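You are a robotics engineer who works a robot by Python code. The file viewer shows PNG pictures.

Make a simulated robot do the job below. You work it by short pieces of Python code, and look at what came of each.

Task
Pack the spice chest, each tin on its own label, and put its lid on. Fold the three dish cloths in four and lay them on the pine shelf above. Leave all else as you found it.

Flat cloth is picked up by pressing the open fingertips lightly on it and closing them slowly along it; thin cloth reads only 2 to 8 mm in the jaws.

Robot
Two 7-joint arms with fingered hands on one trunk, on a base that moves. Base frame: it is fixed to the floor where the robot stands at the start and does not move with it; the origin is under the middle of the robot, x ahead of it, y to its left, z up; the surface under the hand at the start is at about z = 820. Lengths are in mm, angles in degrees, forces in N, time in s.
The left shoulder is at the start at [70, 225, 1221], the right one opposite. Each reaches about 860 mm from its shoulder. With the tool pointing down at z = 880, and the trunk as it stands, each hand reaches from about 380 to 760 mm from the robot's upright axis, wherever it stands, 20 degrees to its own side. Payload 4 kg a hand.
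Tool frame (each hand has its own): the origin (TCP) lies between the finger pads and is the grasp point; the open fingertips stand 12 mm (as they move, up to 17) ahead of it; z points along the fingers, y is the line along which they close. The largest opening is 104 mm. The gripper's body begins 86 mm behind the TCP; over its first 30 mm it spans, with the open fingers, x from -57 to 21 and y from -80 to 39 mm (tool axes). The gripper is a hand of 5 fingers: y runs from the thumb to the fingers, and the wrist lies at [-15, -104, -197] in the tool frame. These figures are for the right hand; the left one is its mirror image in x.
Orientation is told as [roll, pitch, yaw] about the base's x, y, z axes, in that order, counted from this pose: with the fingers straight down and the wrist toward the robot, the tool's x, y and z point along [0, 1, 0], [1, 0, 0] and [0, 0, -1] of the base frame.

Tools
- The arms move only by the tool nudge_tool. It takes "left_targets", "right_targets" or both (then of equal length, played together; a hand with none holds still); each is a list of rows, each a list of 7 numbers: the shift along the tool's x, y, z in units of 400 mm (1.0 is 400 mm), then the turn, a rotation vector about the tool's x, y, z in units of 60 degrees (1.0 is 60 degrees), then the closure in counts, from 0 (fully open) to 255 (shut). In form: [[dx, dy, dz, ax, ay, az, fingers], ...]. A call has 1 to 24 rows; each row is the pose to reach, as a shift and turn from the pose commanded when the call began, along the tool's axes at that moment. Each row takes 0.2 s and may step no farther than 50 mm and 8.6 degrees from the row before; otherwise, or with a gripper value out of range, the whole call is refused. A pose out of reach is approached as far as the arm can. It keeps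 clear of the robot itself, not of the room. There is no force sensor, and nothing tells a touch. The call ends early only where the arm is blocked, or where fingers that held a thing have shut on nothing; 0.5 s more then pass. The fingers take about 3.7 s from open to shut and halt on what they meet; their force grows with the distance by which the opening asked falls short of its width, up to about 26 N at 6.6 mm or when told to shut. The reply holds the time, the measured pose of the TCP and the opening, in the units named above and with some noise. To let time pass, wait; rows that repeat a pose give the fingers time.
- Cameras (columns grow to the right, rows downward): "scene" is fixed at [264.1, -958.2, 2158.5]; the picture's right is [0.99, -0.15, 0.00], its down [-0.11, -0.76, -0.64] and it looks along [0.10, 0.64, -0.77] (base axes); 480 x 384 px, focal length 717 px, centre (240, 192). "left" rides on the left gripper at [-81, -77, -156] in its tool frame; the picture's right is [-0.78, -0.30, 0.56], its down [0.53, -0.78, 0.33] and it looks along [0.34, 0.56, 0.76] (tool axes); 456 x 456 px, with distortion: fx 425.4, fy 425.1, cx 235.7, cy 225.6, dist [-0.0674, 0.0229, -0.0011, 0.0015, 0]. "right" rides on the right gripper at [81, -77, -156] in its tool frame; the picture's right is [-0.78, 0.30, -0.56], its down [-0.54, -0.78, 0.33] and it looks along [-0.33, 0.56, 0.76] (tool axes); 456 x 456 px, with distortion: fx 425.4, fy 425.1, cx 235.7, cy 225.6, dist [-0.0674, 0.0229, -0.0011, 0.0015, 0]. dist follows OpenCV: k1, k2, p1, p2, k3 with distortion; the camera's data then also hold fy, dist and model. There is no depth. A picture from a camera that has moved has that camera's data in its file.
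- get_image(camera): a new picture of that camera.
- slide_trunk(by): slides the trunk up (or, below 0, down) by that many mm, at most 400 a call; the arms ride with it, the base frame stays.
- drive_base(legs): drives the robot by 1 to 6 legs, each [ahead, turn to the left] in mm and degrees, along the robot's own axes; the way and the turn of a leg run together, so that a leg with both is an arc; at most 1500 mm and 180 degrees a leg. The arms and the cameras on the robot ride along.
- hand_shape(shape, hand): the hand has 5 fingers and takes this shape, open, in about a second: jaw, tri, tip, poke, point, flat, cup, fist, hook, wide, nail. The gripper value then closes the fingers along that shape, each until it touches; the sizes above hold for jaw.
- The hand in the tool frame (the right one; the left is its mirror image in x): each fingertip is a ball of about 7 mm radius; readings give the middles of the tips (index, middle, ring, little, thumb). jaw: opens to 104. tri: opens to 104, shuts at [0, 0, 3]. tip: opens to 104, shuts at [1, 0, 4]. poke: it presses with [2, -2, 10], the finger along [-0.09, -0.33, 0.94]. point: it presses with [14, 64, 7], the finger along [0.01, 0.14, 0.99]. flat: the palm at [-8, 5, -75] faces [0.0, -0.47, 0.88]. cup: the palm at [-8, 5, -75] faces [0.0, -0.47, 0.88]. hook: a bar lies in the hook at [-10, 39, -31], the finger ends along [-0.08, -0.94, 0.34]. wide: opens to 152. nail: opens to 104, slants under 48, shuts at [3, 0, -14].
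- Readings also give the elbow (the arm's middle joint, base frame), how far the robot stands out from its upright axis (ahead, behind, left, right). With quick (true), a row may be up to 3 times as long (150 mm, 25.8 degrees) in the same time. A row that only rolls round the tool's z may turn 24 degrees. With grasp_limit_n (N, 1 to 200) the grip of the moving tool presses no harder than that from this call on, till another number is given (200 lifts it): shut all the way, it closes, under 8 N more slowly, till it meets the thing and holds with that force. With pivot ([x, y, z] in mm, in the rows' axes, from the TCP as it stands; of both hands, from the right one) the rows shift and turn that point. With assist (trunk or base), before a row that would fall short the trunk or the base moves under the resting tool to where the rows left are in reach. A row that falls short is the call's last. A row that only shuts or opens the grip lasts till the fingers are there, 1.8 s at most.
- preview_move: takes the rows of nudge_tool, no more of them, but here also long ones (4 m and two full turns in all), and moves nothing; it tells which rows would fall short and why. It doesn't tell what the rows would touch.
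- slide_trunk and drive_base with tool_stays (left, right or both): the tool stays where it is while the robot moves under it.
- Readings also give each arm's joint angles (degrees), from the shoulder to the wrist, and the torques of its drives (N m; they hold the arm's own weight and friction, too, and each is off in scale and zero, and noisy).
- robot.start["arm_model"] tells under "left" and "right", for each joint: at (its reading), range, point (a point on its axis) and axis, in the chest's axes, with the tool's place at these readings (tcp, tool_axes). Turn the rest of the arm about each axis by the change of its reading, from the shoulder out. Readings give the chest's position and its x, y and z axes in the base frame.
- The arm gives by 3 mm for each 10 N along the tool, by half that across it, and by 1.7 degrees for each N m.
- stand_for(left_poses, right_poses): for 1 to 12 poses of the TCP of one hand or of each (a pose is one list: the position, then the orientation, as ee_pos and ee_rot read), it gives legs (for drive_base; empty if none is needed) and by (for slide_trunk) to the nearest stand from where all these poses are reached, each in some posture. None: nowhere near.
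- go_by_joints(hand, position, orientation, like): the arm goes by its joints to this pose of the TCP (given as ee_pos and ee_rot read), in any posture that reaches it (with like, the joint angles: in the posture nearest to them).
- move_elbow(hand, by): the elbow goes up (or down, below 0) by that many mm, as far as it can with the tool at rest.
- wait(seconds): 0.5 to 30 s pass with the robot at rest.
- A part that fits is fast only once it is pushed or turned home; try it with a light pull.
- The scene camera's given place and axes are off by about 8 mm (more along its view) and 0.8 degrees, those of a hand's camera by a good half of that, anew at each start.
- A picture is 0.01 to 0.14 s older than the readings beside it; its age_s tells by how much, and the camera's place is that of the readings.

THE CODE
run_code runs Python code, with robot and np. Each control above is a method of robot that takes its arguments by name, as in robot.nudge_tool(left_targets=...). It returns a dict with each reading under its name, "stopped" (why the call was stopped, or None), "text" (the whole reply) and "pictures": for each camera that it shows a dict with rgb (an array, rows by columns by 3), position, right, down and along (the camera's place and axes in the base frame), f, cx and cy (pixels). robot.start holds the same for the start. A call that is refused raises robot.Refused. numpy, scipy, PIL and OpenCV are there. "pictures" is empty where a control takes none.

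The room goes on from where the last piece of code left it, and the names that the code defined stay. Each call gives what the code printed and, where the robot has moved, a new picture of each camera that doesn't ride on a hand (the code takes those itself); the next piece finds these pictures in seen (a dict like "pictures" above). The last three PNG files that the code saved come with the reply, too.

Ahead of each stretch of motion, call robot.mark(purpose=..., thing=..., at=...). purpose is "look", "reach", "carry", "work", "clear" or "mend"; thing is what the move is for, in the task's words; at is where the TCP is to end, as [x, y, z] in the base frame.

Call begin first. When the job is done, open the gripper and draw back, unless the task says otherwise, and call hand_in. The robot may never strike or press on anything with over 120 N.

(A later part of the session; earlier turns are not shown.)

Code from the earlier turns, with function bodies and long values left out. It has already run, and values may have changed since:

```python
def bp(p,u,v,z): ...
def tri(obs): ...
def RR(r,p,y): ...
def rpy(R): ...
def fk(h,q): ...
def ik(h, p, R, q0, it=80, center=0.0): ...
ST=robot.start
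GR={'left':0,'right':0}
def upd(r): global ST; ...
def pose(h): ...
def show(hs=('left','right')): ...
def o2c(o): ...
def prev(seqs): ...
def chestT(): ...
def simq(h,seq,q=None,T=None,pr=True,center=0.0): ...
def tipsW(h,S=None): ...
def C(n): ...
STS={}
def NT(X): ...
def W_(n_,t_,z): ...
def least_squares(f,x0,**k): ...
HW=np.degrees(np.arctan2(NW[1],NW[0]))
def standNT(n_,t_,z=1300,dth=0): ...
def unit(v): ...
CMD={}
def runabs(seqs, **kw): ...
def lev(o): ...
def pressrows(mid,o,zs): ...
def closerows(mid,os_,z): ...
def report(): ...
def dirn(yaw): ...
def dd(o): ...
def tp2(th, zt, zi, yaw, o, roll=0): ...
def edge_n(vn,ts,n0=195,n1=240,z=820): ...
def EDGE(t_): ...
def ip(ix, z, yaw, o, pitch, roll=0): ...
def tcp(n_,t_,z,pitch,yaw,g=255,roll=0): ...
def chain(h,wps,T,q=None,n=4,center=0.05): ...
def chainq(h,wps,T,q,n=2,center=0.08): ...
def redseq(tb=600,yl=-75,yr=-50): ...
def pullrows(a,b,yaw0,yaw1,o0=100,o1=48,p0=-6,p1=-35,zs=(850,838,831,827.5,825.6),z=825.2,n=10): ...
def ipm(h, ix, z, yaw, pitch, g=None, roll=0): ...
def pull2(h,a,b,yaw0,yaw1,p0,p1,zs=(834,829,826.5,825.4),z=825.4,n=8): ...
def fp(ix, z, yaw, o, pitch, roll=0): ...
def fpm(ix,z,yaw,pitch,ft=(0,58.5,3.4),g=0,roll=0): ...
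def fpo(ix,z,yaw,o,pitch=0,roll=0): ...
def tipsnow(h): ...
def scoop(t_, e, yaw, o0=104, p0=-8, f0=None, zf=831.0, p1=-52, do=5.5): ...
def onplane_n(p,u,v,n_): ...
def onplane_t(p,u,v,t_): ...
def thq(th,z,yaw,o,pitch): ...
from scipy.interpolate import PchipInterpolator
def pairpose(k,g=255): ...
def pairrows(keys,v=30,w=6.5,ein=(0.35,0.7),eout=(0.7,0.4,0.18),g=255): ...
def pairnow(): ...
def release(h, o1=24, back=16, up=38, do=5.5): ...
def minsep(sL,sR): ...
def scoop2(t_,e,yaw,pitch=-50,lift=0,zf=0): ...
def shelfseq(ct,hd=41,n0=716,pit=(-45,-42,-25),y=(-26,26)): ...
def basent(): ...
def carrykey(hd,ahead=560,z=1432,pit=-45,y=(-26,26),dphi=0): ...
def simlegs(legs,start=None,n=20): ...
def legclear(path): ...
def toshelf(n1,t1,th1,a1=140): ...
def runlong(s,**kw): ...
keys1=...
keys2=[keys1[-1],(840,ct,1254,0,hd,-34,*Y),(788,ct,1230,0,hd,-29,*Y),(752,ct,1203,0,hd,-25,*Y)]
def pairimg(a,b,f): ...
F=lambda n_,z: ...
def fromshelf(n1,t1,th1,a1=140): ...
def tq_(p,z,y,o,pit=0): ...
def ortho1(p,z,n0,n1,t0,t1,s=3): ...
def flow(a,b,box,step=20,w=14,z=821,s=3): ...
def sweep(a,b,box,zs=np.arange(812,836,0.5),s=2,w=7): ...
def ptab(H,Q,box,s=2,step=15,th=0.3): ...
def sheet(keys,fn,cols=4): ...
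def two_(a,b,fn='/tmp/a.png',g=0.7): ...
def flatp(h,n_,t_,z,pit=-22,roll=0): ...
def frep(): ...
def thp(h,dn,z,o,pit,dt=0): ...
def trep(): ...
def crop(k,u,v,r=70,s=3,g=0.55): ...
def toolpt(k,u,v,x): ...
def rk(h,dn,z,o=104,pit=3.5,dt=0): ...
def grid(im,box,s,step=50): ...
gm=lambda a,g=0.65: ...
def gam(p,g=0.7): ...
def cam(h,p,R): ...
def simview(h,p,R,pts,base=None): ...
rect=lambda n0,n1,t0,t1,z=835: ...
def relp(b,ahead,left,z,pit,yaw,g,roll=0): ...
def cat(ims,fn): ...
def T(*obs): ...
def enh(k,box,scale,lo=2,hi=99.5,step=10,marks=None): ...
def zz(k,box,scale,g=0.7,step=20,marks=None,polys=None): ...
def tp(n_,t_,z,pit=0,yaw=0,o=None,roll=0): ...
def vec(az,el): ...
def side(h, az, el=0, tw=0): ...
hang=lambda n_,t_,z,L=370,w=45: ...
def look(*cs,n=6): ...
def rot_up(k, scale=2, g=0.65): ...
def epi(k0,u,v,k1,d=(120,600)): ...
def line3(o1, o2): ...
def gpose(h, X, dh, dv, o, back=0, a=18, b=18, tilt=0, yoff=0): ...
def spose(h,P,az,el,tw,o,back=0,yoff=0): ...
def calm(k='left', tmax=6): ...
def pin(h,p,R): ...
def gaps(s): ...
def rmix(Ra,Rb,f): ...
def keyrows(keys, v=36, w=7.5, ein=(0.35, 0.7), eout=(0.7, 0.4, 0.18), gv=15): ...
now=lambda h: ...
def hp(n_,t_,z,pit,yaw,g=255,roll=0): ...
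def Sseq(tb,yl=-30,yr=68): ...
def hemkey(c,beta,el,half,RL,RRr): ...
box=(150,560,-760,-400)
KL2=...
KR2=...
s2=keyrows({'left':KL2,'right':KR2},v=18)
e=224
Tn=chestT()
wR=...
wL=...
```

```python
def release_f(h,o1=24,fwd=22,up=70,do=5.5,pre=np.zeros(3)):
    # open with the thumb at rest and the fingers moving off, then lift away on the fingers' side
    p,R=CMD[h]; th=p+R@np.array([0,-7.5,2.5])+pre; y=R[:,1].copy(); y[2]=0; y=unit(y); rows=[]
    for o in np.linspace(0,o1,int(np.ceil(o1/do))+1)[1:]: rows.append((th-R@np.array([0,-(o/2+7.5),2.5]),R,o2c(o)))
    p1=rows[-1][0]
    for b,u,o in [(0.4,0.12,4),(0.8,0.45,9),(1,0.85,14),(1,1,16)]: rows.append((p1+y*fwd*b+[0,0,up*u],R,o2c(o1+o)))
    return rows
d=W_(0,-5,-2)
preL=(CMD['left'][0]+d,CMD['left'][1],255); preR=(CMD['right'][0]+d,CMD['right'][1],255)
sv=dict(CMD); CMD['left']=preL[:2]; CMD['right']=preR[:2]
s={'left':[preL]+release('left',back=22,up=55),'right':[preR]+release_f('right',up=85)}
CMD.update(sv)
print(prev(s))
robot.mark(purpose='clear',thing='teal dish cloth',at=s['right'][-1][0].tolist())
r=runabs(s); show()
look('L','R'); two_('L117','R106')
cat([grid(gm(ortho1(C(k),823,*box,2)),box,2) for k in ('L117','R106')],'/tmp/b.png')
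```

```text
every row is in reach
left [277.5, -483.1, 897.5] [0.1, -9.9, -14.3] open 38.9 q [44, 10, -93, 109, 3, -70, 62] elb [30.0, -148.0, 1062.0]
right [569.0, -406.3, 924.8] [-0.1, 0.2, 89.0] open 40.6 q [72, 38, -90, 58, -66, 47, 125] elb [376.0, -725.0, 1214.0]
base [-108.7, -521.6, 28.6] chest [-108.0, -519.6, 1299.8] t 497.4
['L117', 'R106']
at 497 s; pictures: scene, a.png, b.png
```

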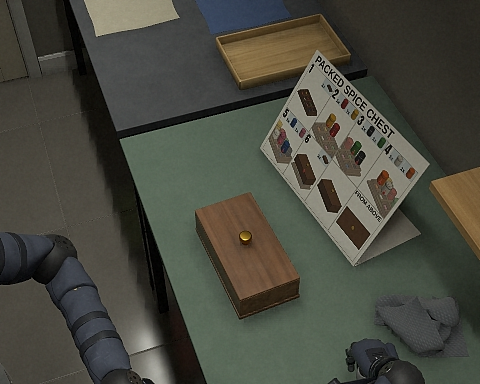

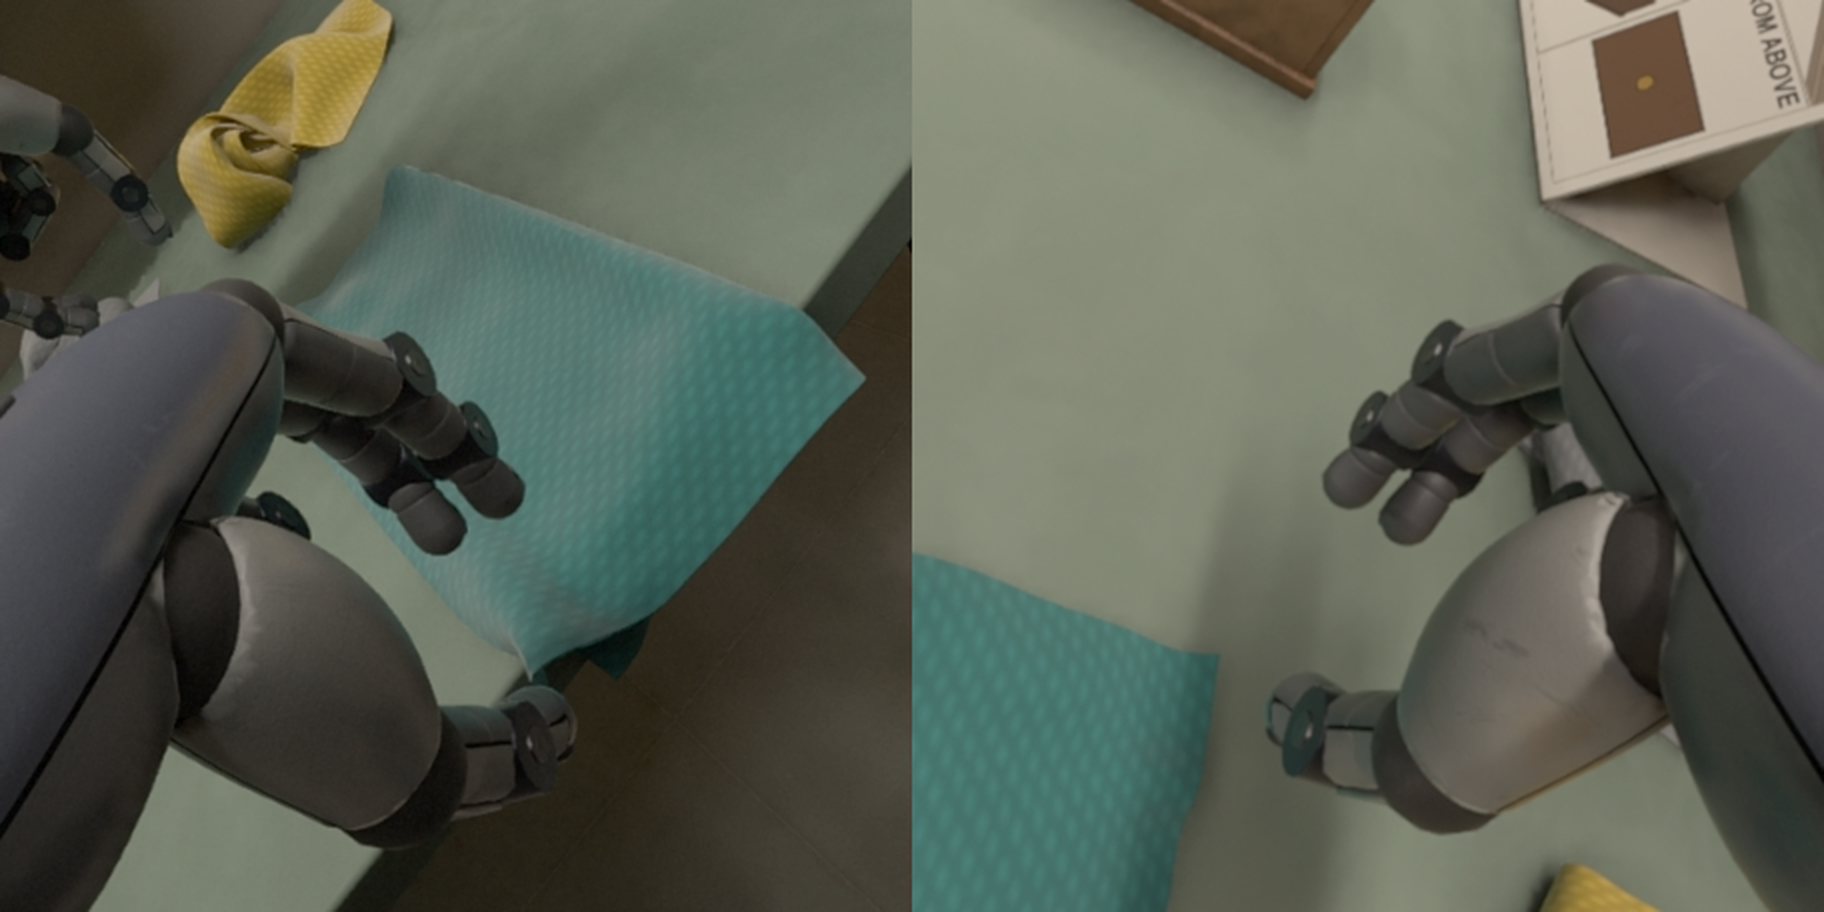

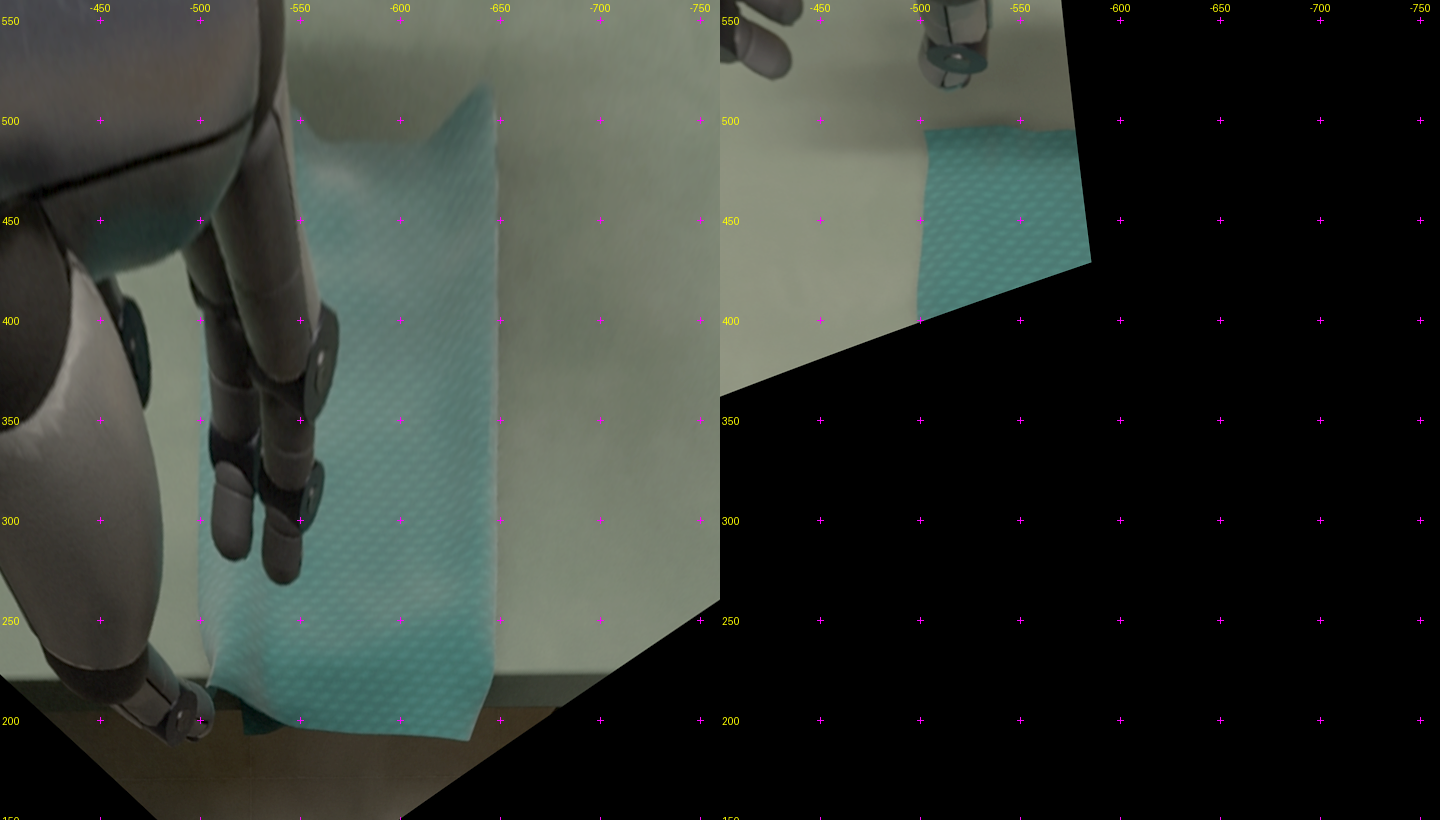

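```python
robot.mark(purpose='reach',thing='teal dish cloth',at=thq((e-75,-630),800,26,55,-50)[0].tolist())
r=upd(robot.drive_base(legs=[[-95,-4]])); CMD.clear(); print(basent()); 
for h in ('left','right'): print(NT(pose(h)[0]).round())
Tn=chestT()
gR=o2c(50)
KR=[now('right'),hp(310,-590,950,-16,58,gR),hp(215,-630,925,-34,38,gR),hp(150,-632,870,-46,28,o2c(56)),thq((e-85,-632),800,26,59,-50)]
pL=NT(pose('left')[0])[0]
KL=[now('left'),hp(100,-545,890,-20,-27,o2c(43)),hp(105,-530,875,-33,-26,o2c(46)),hp(125,-522,850,-44,-26,o2c(50)),thq((e-85,-518),800,-26,50,-50)]
s=keyrows({'left':KL,'right':KR},v=34)
print(len(s['left']),minsep(s['left'],s['right']),prev(s))
chain('right',[(str(i),k) for i,k in enumerate(KR)],Tn); chain('left',[(str(i),k) for i,k in enumerate(KL)],Tn)
```

```text
(np.float64(-294.9405641980227), np.float64(-515.2321356345623), np.float64(13.462089553798837))
[[  87. -579.  897.]]
[[ 388. -579.  924.]]
14 [172, 158, 139, 123, 109, 101, 99, 102, 91, 73, 61, 51, 45, 43] every row is in reach
r 0        [ 388. -579.  924.] q [71, 37, -88, 58, -67, 48, 125] marg 46 elb [ 120. -838. 1211.] wr [ 374. -683. 1122.]  0 0
r 1        [ 310. -590.  954.] q [67, 60, -92, 97, -91, 17, 164] marg 8 elb [  51. -948. 1228.] wr [ 241. -729. 1115.]  0 0
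r 2        [ 214. -631.  929.] q [-17, 10, 13, 118, -122, 45, 133] marg 25 elb [-237. -794.  984.] wr [  68. -764. 1034.]  0 0
r 3        [ 148. -633.  874.] q [-34, 5, 8, 112, -71, 20, 76] marg 27 elb [-331. -785. 1017.] wr [ -34. -747.  936.]  0 0
r 4        [ 159. -622.  830.] q [-29, 0, 8, 99, -48, 27, 48] marg 23 elb [-314. -756. 1002.] wr [ -31. -732.  877.]  0 0
l 0        [  87. -579.  897.] q [40, 10, -89, 109, 2, -70, 58] marg 32 elb [ -80. -195. 1049.] wr [ -25. -500. 1073.]  0 0
l 1        [ 100. -545.  894.] q [29, 18, -82, 112, -13, -59, 55] marg 31 elb [-145. -165. 1020.] wr [ -41. -456. 1044.]  0 0
l 2        [ 104. -530.  879.] q [15, 21, -74, 108, -36, -41, 62] marg 35 elb [-218. -160.  997.] wr [ -65. -431.  988.]  0 0
l 3        [ 123. -521.  854.] q [3, 17, -60, 97, -72, -20, 85] marg 40 elb [-274. -196.  980.] wr [ -61. -415.  923.]  0 0
l 4        [ 156. -526.  827.] q [15, 16, -73, 82, -97, -31, 122] marg 38 elb [-211. -190.  989.] wr [ -33. -417.  873.]  0 0
at 499 s; pictures: scene
```

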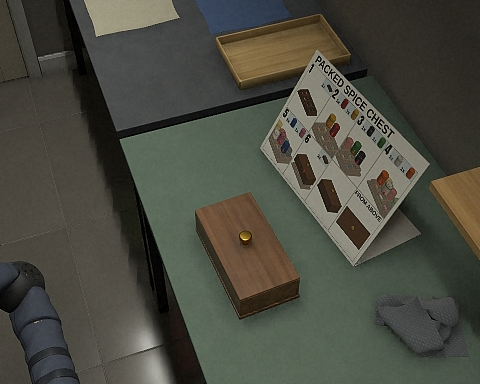

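```python
tgt=hp(135,-634,880,-47,27,gR)
c,A=chestT(); q0=np.array(ST['right_joint angles'])
q1,ep,er,_=ik('right',A.T@(tgt[0]-c),A.T@tgt[1],np.array([15,55,-76,105,-80,-48,125.]),it=80,center=0.02); print(q1.round(),ep,er)
for u in np.linspace(0,1,7):
    t,R,pts,axs=fk('right',q0+(q1-q0)*u); print(NT(A@t+c)[0].round(),(rpy(A@R)-[0,0,HW]).round(),NT(pts@A.T+c)[3].round())
```

```text
[  5.  63. -75. 115. -83. -59. 127.] 1.78466477398074e-06 1.2192342550906666e-06
[ 388. -579.  925.] [-0.  0. 74.] [ 121. -838. 1214.]
[ 355. -568.  861.] [-3. -7. 70.] [  93. -864. 1173.]
[ 313. -563.  822.] [ -5. -15.  65.] [  58. -892. 1142.]
[ 267. -566.  808.] [ -7. -24.  59.] [  19. -918. 1123.]
[ 220. -578.  816.] [ -6. -32.  51.] [ -20. -944. 1116.]
[ 175. -601.  842.] [ -4. -40.  41.] [ -57. -968. 1119.]
[ 133. -635.  884.] [ -0. -47.  27.] [ -90. -989. 1132.]
at 499 s; pictures: none, as the robot has not moved
```

```python
def wristpath(h,q0,q1,Pk,T=None,n=14):
    c,A=T or chestT(); u=np.linspace(0,1,n); Pk=np.array([W_(*x) for x in Pk]); f=PchipInterpolator(np.linspace(0,1,len(Pk)),Pk); out=[]; q=q0.copy(); Q=[]
    for s_ in u:
        qi=q0+(q1-q0)*s_
        def res(x):
            qq=qi.copy(); qq[:4]=x; return np.r_[A@fk(h,qq)[0]+c-f(s_),0.05*(x-qi[:4])]
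        x=least_squares(res,q[:4]).x; q=qi.copy(); q[:4]=x; t,R,_,_=fk(h,q); out.append((A@t+c,A@R)); Q.append(q)
    return out,np.array(Q)
fin=thq((e-85,-632),800,26,59,-50)
q1,ep,er,_=ik('right',A.T@(fin[0]-c),A.T@fin[1],np.array([12,48,-76,95,-90,-52,132.]),it=80,center=0.02); print(q1.round())
o,Q=wristpath('right',q0,q1,[NT(pose('right')[0])[0],(305,-595,940),(220,-615,925),(165,-624,880),NT(fin[0])[0]],n=9)
for (p,R),q in zip(o,Q): print(NT(p)[0].round(),(rpy(R)-[0,0,HW]).round(),q.round())
KR=[now('right')]+[(p,R,g_) for (p,R),g_ in zip(o[1:-1],np.linspace(GR['right'],fin[2],9)[1:-1])]+[fin]
sL=keyrows({'left':KL},v=20)['left']
KL9=[now('left')]+[sL[i] for i in np.linspace(0,len(sL)-1,9).round().astype(int)[1:]]
s=keyrows({'left':KL9,'right':KR},v=32,w=7)
print(len(s['left']),minsep(s['left'],s['right']),prev(s))
for q,W,ep,er in simq('right',s['right'],pr=False): print(q.round().astype(int).tolist())
```

```text
[  6.  52. -74.  99. -90. -59. 135.]
[ 388. -579.  925.] [-0.  0. 74.] [ 72.  37. -90.  58. -66.  47. 125.]
[ 347. -587.  936.] [-5. -9. 75.] [ 67.  50. -87.  80. -69.  34. 126.]
[ 305. -595.  940.] [ -9. -17.  73.] [ 59.  60. -83.  94. -72.  21. 128.]
[ 260. -606.  935.] [-10. -23.  69.] [ 49.  67. -81. 105. -75.   8. 129.]
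[ 220. -615.  925.] [ -9. -28.  64.] [ 40.  71. -80. 112. -78.  -6. 130.]
[ 186. -621.  906.] [ -7. -33.  57.] [ 29.  72. -79. 114. -81. -19. 131.]
[ 165. -624.  880.] [ -5. -37.  48.] [ 20.  69. -78. 113. -84. -32. 132.]
[ 160. -623.  856.] [ -2. -43.  38.] [ 12.  62. -76. 107. -87. -45. 134.]
[ 159. -622.  830.] [ -0. -50.  26.] [  6.  52. -74.  99. -90. -59. 135.]
15 [169, 149, 127, 117, 124, 127, 103, 80, 60, 48, 45, 43, 42, 42, 43] every row is in reach
[71, 41, -89, 64, -67, 44, 126]
[69, 47, -89, 74, -68, 38, 126]
[65, 54, -88, 85, -69, 28, 126]
[61, 61, -87, 95, -70, 18, 126]
[58, 64, -87, 101, -70, 12, 126]
[52, 68, -86, 106, -69, 5, 124]
[39, 71, -77, 111, -74, -2, 125]
[28, 72, -73, 114, -79, -11, 129]
[22, 71, -74, 114, -83, -22, 131]
[17, 68, -75, 112, -85, -33, 132]
[13, 64, -76, 109, -86, -41, 133]
[10, 59, -76, 105, -88, -50, 134]
[9, 56, -76, 102, -89, -55, 134]
[8, 54, -75, 100, -89, -58, 135]
[7, 53, -75, 99, -89, -59, 135]
at 499 s; pictures: scene
```

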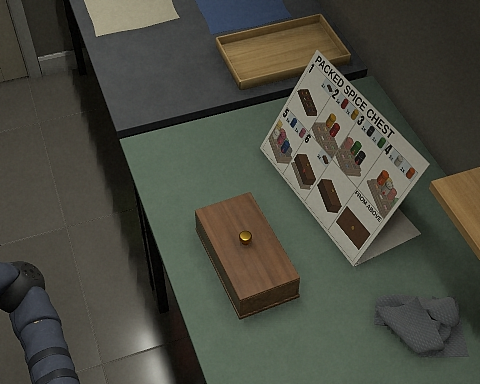

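```python
r=runabs(s); show()
look('L','R'); two_('L118','R107')
```

```text
left [251.8, -488.3, 827.5] [0.4, -49.8, -15.3] open 48.7 q [26, 17, -91, 82, -83, -43, 121] elb [-124.0, -196.0, 1013.0]
right [272.0, -581.8, 830.3] [0.3, -50.1, 36.8] open 57.4 q [6, 52, -73, 99, -90, -58, 135] elb [89.0, -955.0, 1085.0]
base [-192.8, -561.5, 24.3] chest [-193.9, -561.8, 1300.1] t 502.3
['L118', 'R107']
at 502 s; pictures: scene, a.png
```

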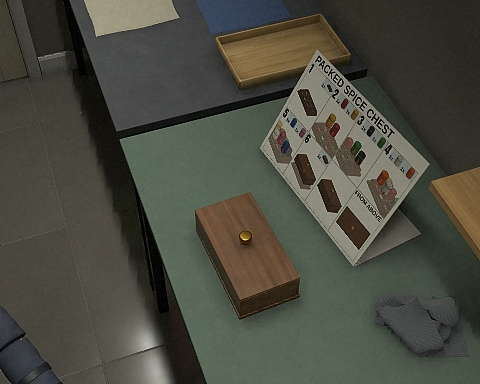

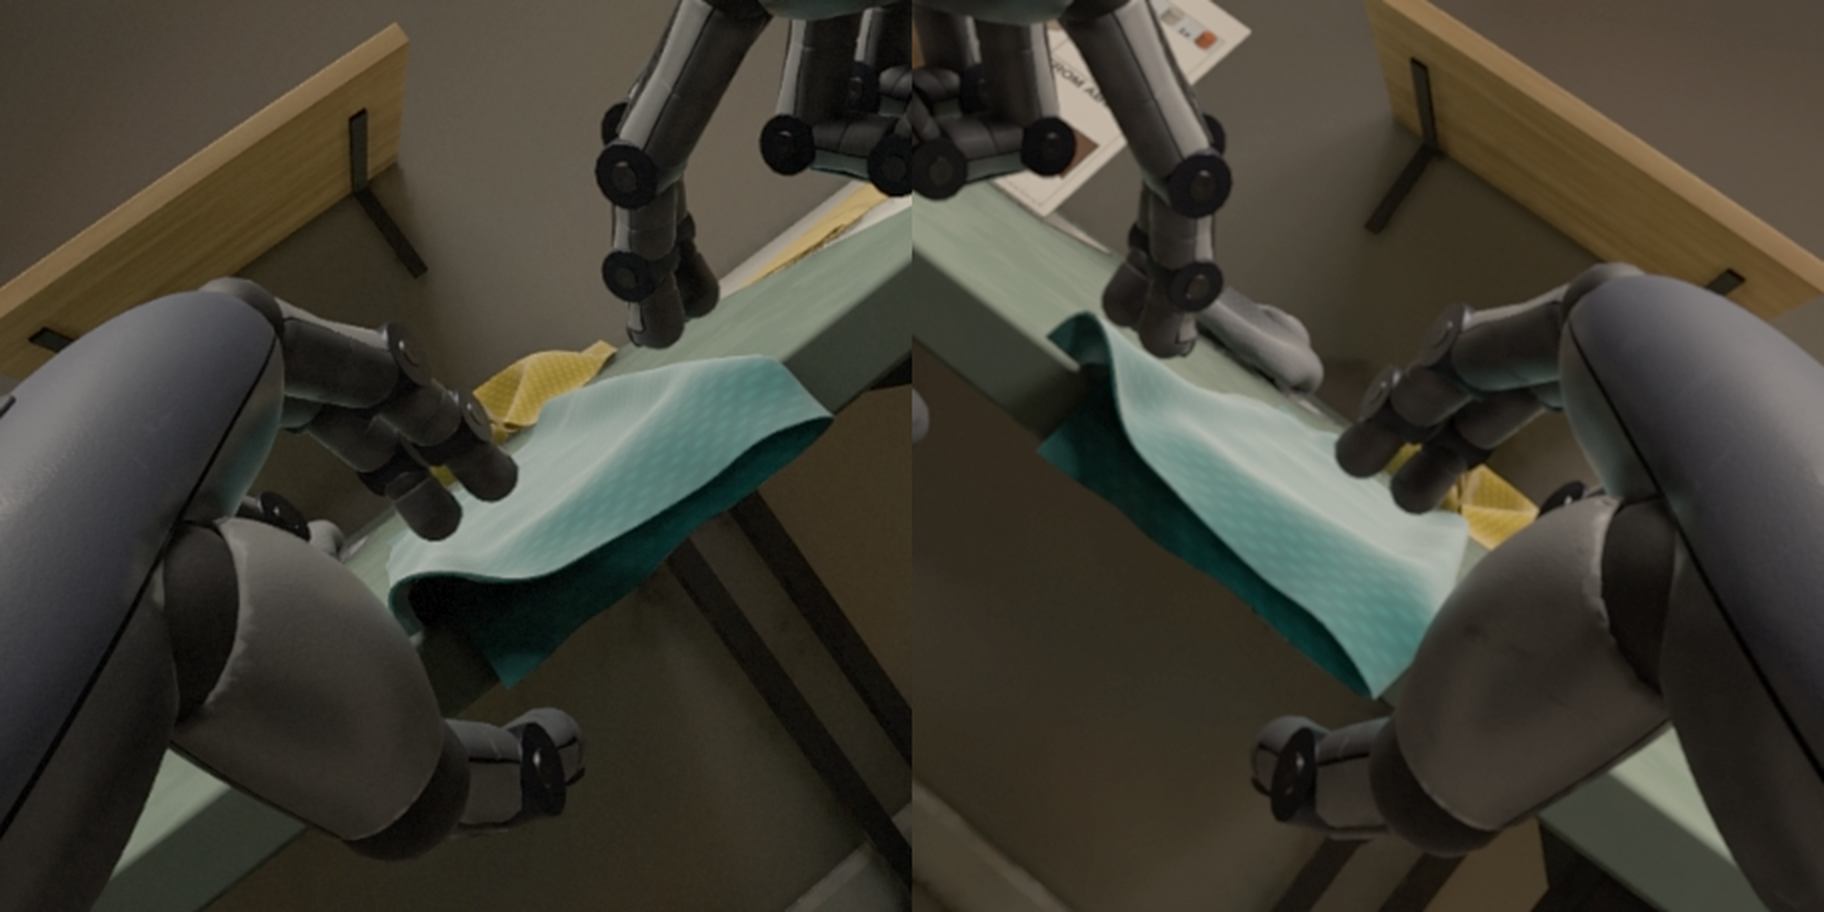

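```python
for nm,l,r_ in [('bot corner',(510,687),(1038,452)),('crease tip',(833,417),(1378,697)),('top corner',(410,636),(1047,337)),('ridge',(420,573),(1090,312))]:
    print(nm,T(('L118',l[0]/2,l[1]/2),('R107',(r_[0]-912)/2,r_[1]/2)))
cat([zz('L118',(170,160,440,370),4,0.55),zz('R107',(50,140,290,360),4,0.55)],'/tmp/a.png')
```

```text
bot corner (array([ 214.5, -517. ,  792. ]), array([0.4, 0.4]))
crease tip (array([ 211.4, -644. ,  796.7]), array([0.7, 0.7]))
top corner (array([ 204.5, -503.8,  824.1]), array([0.6, 0.6]))
ridge (array([ 192.2, -516.9,  838.7]), array([1.2, 1.2]))
at 502 s; pictures: none, as the robot has not moved
```

```python
def curve3(k0,pts0,k1,poly1):
    # points of a curve seen in k0, matched to the same curve (polyline) in k1
    P=np.array(poly1,float); D=np.concatenate([np.linspace(a,b,20) for a,b in zip(P[:-1],P[1:])]); out=[]
    for u,v in pts0:
        best=min(((tri([(C(k0),u,v),(C(k1),*x)])) for x in D[::2]),key=lambda r:np.sum(r[1]))
        out.append(np.r_[NT(best[0])[0],np.sum(best[1])].round(1))
    return np.array(out)
# table edge, top and bottom
for u,v in [(785,365),(840,315),(900,268)]: print('top edge',NT(bp(C('L118'),u/2,v/2,819.5)).round(1))
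for u,v in [(850,400),(905,360),(470,705),(300,830)]: print('low edge',onplane_n(C('L118'),u/2,v/2,224))
cat([zz('L118',(170,160,440,370),3.3,0.55),zz('R107',(50,140,290,360),3.3,0.55)],'/tmp/a.png')
print(tipsW('left').round(), NT(tipsW('left')).round(),NT(tipsW('right')).round())
```

```text
top edge [[ 203.7 -637.2  819.5]]
top edge [[ 211.7 -665.   819.5]]
top edge [[ 211.8 -690.6  819.5]]
low edge [ 224.  -658.4  793. ]
low edge [ 224.  -682.1  792. ]
low edge [ 224.  -503.8  791.7]
low edge [ 224.  -441.2  793.1]
Traceback (most recent call last):
  File "code237", line 11, in <module>
    cat([zz('L118',(170,160,440,370),3.3,0.55),zz('R107',(50,140,290,360),3.3,0.55)],'/tmp/a.png')
         ~~^^^^^^^^^^^^^^^^^^^^^^^^^^^^^^^^^^^
  File "code190", line 8, in zz
    def zz(k,box,scale,g=0.7,step=20,marks=None,polys=None): return np.array(zoom(V[k][1],box,'/tmp/z.bmp',scale,g,marks,polys,step))
                                                                             ~~~~^^^^^^^^^^^^^^^^^^^^^^^^^^^^^^^^^^^^^^^^^^^^^^^^^^^
  File "code14", line 4, in zoom
    im=Image.fromarray(gam(p,g)['rgb']).crop(box); im=im.resize((im.width*scale,im.height*scale),Image.BICUBIC); d=ImageDraw.Draw(im)
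                                                      ~~~~~~~~~^^^^^^^^^^^^^^^^^^^^^^^^^^^^^^^^^^^^^^^^^^^^^^^^
TypeError: 'float' object cannot be interpreted as an integer
at 502 s; pictures: none, as the robot has not moved
```

```python
S=STS['R106']; p0=np.array(S['right_ee_pos']); R0_=RR(*S['right_ee_rot'])
for nm,l,r_ in [('distal disc',(128,192),(1303,732)),('prox joint',(72,128),(1400,750))]:
    X,e_=tri([(C('L117'),l[0]/2,l[1]/2),(C('R106'),(r_[0]-912)/2,r_[1]/2)]); print(nm,(R0_.T@(X-p0)).round(1),e_)
print(S['right_fingertips'])
Tn=chestT()
for pit in (-65,-75,-85):
    print(pit)
    chain('left',[('in',thq((e,-527),783,-22,62,pit)),('end',thq((e-14,-527),821,-22,0,pit))],Tn)
    chain('right',[('in',thq((e,-628),783,22,62,pit)),('end',thq((e-14,-628),821,22,0,pit))],Tn)
cat([zz('L118',(170,160,440,370),3,0.55),zz('R107',(50,140,290,360),3,0.55)],'/tmp/a.png')
```

```text
distal disc [  7.2 -37.9 -14.9] [0.41446299376532836, 0.41446299376533163]
prox joint [  7.7 -44.9 -49. ] [1.3827180003522492, 1.3827180003522952]
[[9.0, 27.0, 3.9], [-9.1, 27.2, 4.1], [-24.8, -7.3, -54.9], [-36.0, -7.8, -61.4], [-0.4, -26.5, 3.6]]
-65
l in       [ 237. -532.  819.] q [31, 0, -95, 46, -102, -59, 152] marg 19 elb [-112. -258. 1016.] wr [  36. -435.  808.]  0 0
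l end      [ 211. -527.  829.] q [30, 6, -95, 57, -100, -59, 146] marg 26 elb [-126. -229. 1012.] wr [  10. -430.  818.]  0 0
r in       [ 237. -623.  819.] q [14, 40, -75, 74, -101, -69, 151] marg 21 elb [ -64. -895. 1044.] wr [  36. -720.  808.]  0 0
r end      [ 211. -628.  829.] q [12, 43, -77, 80, -99, -72, 148] marg 24 elb [ -70. -911. 1053.] wr [  10. -725.  818.]  0 0
-75
l in       [ 231. -530.  821.] q [29, -9, -99, 24, -109, -74, 166] marg 6 elb [-114. -315. 1016.] wr [  35. -434.  771.]  0 0
l end      [ 210. -527.  829.] q [29, -2, -99, 39, -107, -73, 158] marg 14 elb [-121. -273. 1010.] wr [  13. -431.  779.]  0 0
r in       [ 231. -625.  821.] q [15, 34, -77, 62, -107, -82, 158] marg 14 elb [ -63. -866. 1027.] wr [  35. -721.  771.]  0 0
r end      [ 210. -628.  829.] q [14, 37, -80, 67, -105, -84, 154] marg 17 elb [ -66. -881. 1035.] wr [  13. -724.  779.]  0 0
-85
l in       [ 225. -527.  822.] q [29, -16, -120, 10, -90, -86, 172] marg 0 elb [-118. -351. 1021.] wr [  29. -432.  759.] ERR 12 4
l end      [ 208. -526.  829.] q [28, -16, -120, 10, -90, -89, 172] marg 0 elb [-123. -352. 1018.] wr [  18. -433.  753.] ERR 6 2
r in       [ 225. -628.  822.] q [16, 26, -78, 46, -111, -94, 165] marg 6 elb [ -62. -824. 1009.] wr [  40. -719.  735.]  0 0
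r end      [ 208. -629.  829.] q [15, 29, -81, 52, -109, -96, 162] marg 10 elb [ -65. -841. 1014.] wr [  23. -720.  742.]  0 0
at 502 s; pictures: a.png
```

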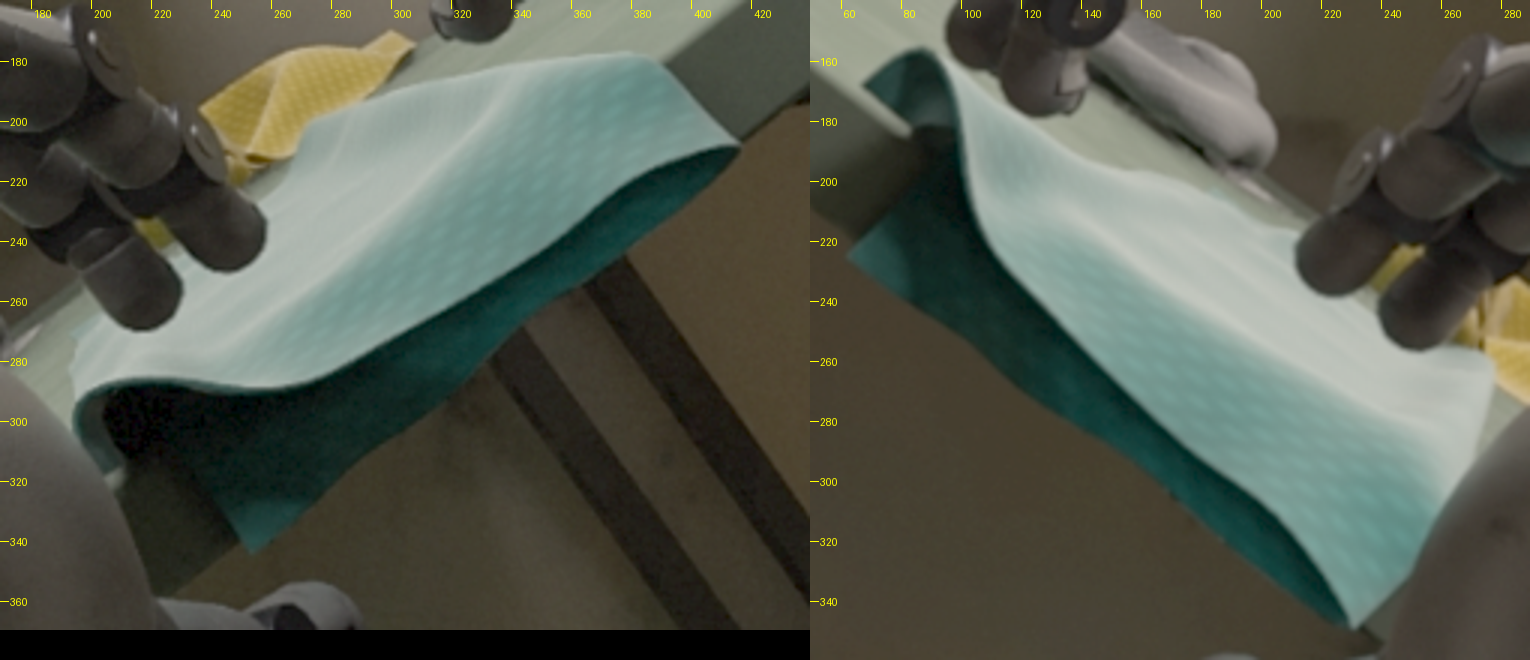

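```python
def scoop3(t_,e,yaw,pitch=-55,ex=10):
    P=[(-19,778.5,52),(-6,779,52),(-2,781.5,50),(-6,785.5,46),(-9.2,790.5,41),(-10.3,796,35),(-11.5,802,28),(-13.5,808,21),(-15.5,813,15),(-17,817.5,9.5),(-17.5,821,4),(-17.5,823,0)]
    return [thq((e+dn,t_),z,yaw,o+ex*min(1,o/35),pitch) for dn,z,o in P]
sL=scoop3(-531,224,-26,ex=12); sR=scoop3(-629,224,26,ex=10)
a=keyrows({'left':[now('left'),thq((e-50,-526),783,-26,60,-54),sL[0]],'right':[now('right'),thq((e-50,-630),783,26,61,-54),sR[0]]},v=22,eout=(0.8,0.6))
sA={'left':a['left']+sL[1:8],'right':a['right']+sR[1:8]}
print(len(sA['left']),minsep(sL,sR),prev(sA))
robot.mark(purpose='reach',thing='teal dish cloth',at=sR[-1][0].tolist())
r=runabs(sA,grasp_limit_n=14); show()
look('L','R'); two_('L119','R108')
```

```text
12 [26, 26, 27, 29, 31, 34, 36, 38, 40, 42, 44, 45] every row is in reach
left [315.7, -484.9, 827.5] [0.3, -54.9, -15.6] open 31.9 q [32, 10, -92, 66, -92, -44, 137] elb [-79.0, -224.0, 1020.0]
right [332.1, -572.8, 827.2] [-0.2, -55.1, 37.0] open 31.4 q [12, 49, -74, 88, -95, -58, 144] elb [108.0, -930.0, 1074.0]
base [-192.8, -561.5, 24.3] chest [-193.9, -561.8, 1299.6] t 505.2
['L119', 'R108']
at 505 s; pictures: scene, a.png
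```

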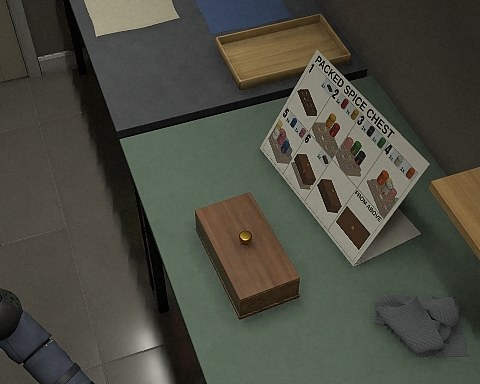

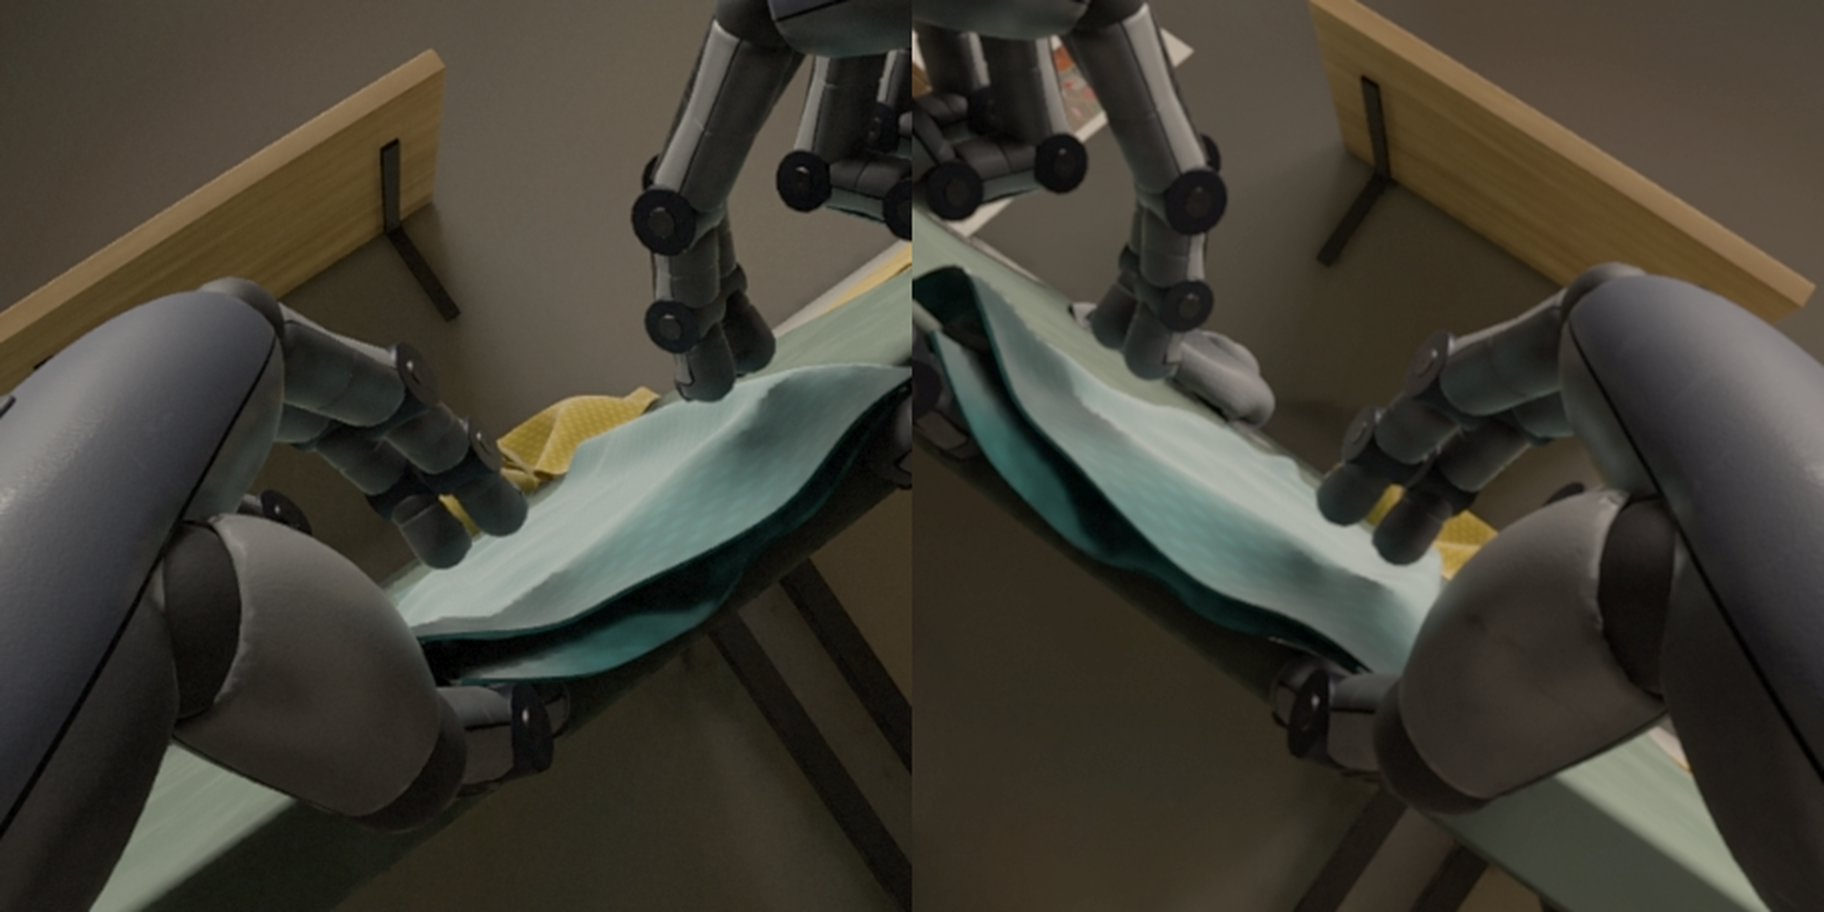

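```python
sB={'left':sL[8:]+[sL[-1]]*2,'right':sR[8:]+[sR[-1]]*2}
r=runabs(sB,grasp_limit_n=14); show()
look('L','R'); two_('L120','R109')
print(keys1,keys2)
```

```text
left [304.2, -484.2, 831.5] [0.3, -55.0, -15.6] open 0.0 q [31, 12, -91, 70, -92, -44, 135] elb [-88.0, -217.0, 1019.0]
right [322.2, -578.2, 830.8] [-0.2, -55.1, 37.0] open 0.0 q [11, 50, -74, 90, -95, -59, 143] elb [105.0, -937.0, 1078.0]
base [-192.8, -561.5, 24.3] chest [-194.0, -561.8, 1299.6] t 506.9
['L120', 'R109']
[[np.float64(632.9159607971862), np.float64(-595.4118170791721), np.float64(1430.7624604860562), np.float64(-5.261657533704223), np.float64(39.50283765055076), -45.05, np.float64(-32.937910446201165), np.float64(19.562089553798835)], (690, -666, 1433, -1, 39.5, -45, -27, 25), (731, -688, 1412, 0, 39.5, -45, -26, 26), (810, -688, 1334, 0, 39.5, -42, -26, 26), (888, -688, 1258, 0, 39.5, -38, -26, 26)] [(888, -688, 1258, 0, 39.5, -38, -26, 26), (840, -688, 1254, 0, 39.5, -34, -26, 26), (788, -688, 1230, 0, 39.5, -29, -26, 26), (752, -688, 1203, 0, 39.5, -25, -26, 26)]
at 508 s; pictures: scene, a.png
```

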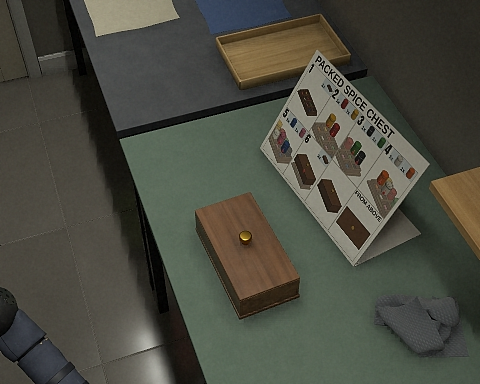

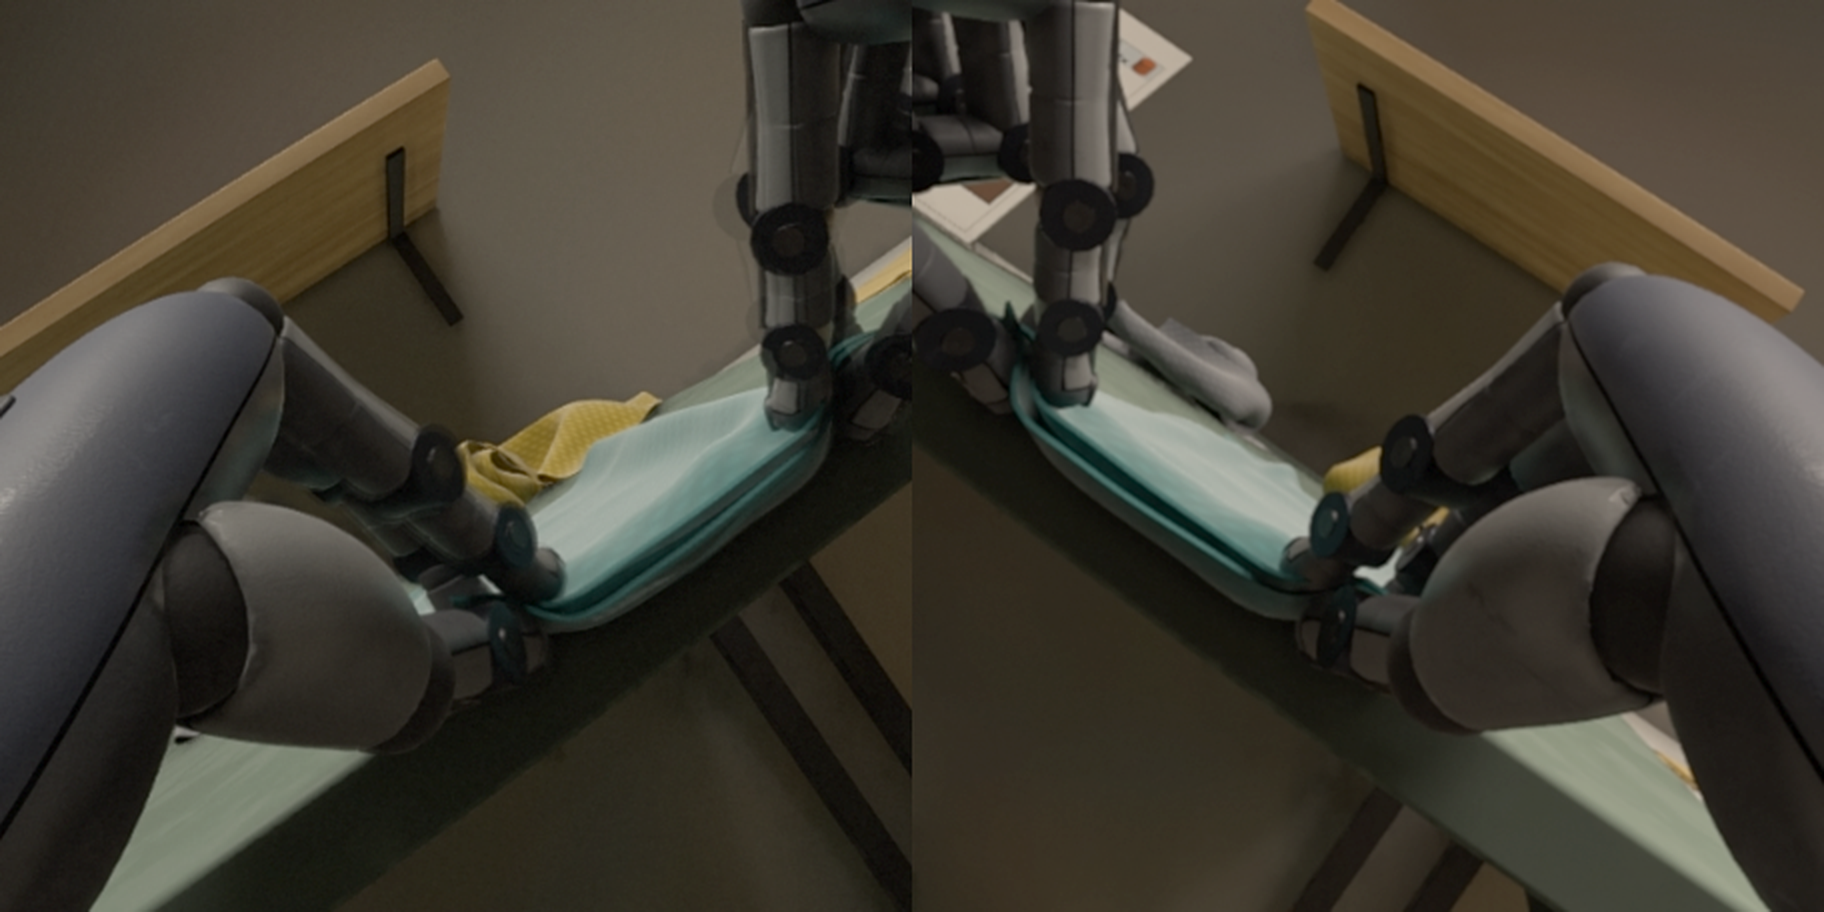

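```python
k0=pairnow(); print(np.round(k0,1)); hd=k0[4]
def shelfkeys(ct,hd,y=(-26,26)):
    return [(n_,ct,z,0,hd,p,*y) for n_,z,p in [(705,1405,-45),(800,1375,-44),(880,1350,-43),(915,1325,-42),(895,1268,-38),(850,1262,-34),(800,1236,-29),(772,1205,-25)]]
for legs in ([[390,0]],[[200,10],[195,-20]]):
    P=simlegs(legs); print(legs,P[-1].round(),legclear(P))
    for z in (1300,1380):
        Tt=standNT(P[-1][0],P[-1][1],z,P[-1][2])
        for h,q in (('left',[60,26,-59,110,7,-55,54]),('right',[65,45,-65,115,13,-44,62])):
            print(z,h,chainq(h,[(str(i),pairpose(k)[h]) for i,k in enumerate(shelfkeys(-377,hd))],Tt,np.array(q,float)))
P=simlegs([[390,0]]); Tt=standNT(P[-1][0],P[-1][1],1300,P[-1][2])
for h,q in (('left',[60,26,-59,110,7,-55,54]),('right',[65,45,-65,115,13,-44,62])): chain(h,[(str(i),pairpose(k)[h]) for i,k in enumerate(shelfkeys(-377,hd))],Tt,np.array(q,float))
```

```text
[ 209.9 -580.6  827.6    0.    46.8  -55.   -26.4   26.2]
[[390, 0]] [  84. -424.   13.] [565, 480, 52, 1790]
1300 left (-13, '3')
1300 right (33, '0')
1380 left (5, '3')
1380 right (26, '0')
[[200, 10], [195, -20]] [  83. -407.    3.] [548, 463, 69, 1772]
1300 left (27, '3')
1300 right (36, '3')
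1380 left (31, '3')
1380 right (34, '0')
l 0        [ 703. -329. 1409.] q [88, 23, -55, 97, 48, -53, 36] marg 45 elb [ 376.   -8. 1301.] wr [ 518. -222. 1475.]  0 0
l 1        [ 798. -329. 1379.] q [89, 14, -60, 74, 54, -41, 23] marg 37 elb [ 400.  -50. 1305.] wr [ 614. -223. 1448.]  0 0
l 2        [ 879. -329. 1354.] q [92, 2, -61, 43, 72, -31, -3] marg 24 elb [ 422. -119. 1322.] wr [ 696. -224. 1427.]  0 0
l 3        [ 914. -330. 1329.] q [97, -14, -46, 7, 90, -30, -42] marg 5 elb [ 425. -207. 1355.] wr [ 732. -224. 1406.]  0 0
l 4        [ 894. -330. 1272.] q [87, -2, -61, 36, 76, -30, -12] marg 21 elb [ 427. -140. 1295.] wr [ 717. -227. 1363.]  0 0
l 5        [ 849. -330. 1266.] q [86, 7, -66, 56, 64, -36, 9] marg 30 elb [ 415.  -89. 1287.] wr [ 679. -230. 1371.]  0 0
l 6        [ 799. -330. 1240.] q [84, 14, -68, 71, 57, -44, 21] marg 36 elb [ 401.  -55. 1272.] wr [ 638. -234. 1362.]  0 0
l 7        [ 772. -330. 1209.] q [81, 16, -68, 78, 55, -49, 24] marg 39 elb [ 393.  -43. 1258.] wr [ 618. -239. 1344.]  0 0
r 0        [ 703. -425. 1409.] q [93, 48, -59, 116, 40, -69, 55] marg 27 elb [ 485. -800. 1322.] wr [ 518. -532. 1474.]  0 0
r 1        [ 798. -425. 1379.] q [89, 44, -62, 99, 39, -55, 47] marg 44 elb [ 497. -781. 1305.] wr [ 614. -531. 1448.]  0 0
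r 2        [ 879. -425. 1354.] q [87, 38, -62, 80, 42, -44, 37] marg 60 elb [ 513. -746. 1297.] wr [ 696. -531. 1427.]  0 0
r 3        [ 914. -424. 1329.] q [86, 34, -61, 70, 44, -40, 30] marg 56 elb [ 520. -725. 1288.] wr [ 732. -530. 1406.]  0 0
r 4        [ 894. -424. 1272.] q [79, 36, -60, 77, 41, -42, 34] marg 58 elb [ 513. -737. 1259.] wr [ 717. -527. 1363.]  0 0
r 5        [ 849. -424. 1266.] q [78, 39, -59, 87, 40, -51, 38] marg 56 elb [ 506. -755. 1256.] wr [ 679. -524. 1371.]  0 0
r 6        [ 799. -424. 1240.] q [76, 42, -60, 98, 41, -59, 43] marg 46 elb [ 497. -773. 1249.] wr [ 638. -520. 1362.]  0 0
r 7        [ 772. -424. 1209.] q [75, 44, -62, 103, 41, -63, 46] marg 41 elb [ 492. -781. 1244.] wr [ 618. -516. 1344.]  0 0
at 508 s; pictures: none, as the robot has not moved
```

```python
kc=carrykey(hd,ahead=570,z=1425)
keys=[k0,(228,-580,880,0,hd,-52,-26,26),(290,-575,990,0,hd,-48,-26,26),(335,-550,1130,3,hd,-45,-23,29),(305,-460,1300,9,hd,-45,-17,35),kc]
s=pairrows(keys,v=38); print(len(s['left']),prev(s))
robot.mark(purpose='carry',thing='teal dish cloth',at=W_(772,-377,1205).tolist())
r=runlong(s); show()
legs=[[200,4],[192,-14]]; P=simlegs(legs); print(P[-1].round(),legclear(P))
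look('L','R','S'); two_('L121','R110')
```

```text
21 every row is in reach
left [303.6, -284.7, 1429.6] [-0.2, -45.2, -1.7] open 0.0 q [106, 43, -71, 116, 48, -60, 61] elb [-87.0, -36.0, 1378.0]
right [342.7, -370.2, 1429.5] [-0.1, -45.3, 50.1] open 0.0 q [100, 40, -64, 116, 46, -64, 57] elb [279.0, -815.0, 1355.0]
base [-192.8, -561.5, 24.3] chest [-194.2, -561.2, 1300.3] t 512.2
[  86. -427.    3.] [568, 482, 49, 1792]
['L121', 'R110', 'S62']
at 513 s; pictures: scene, a.png
```

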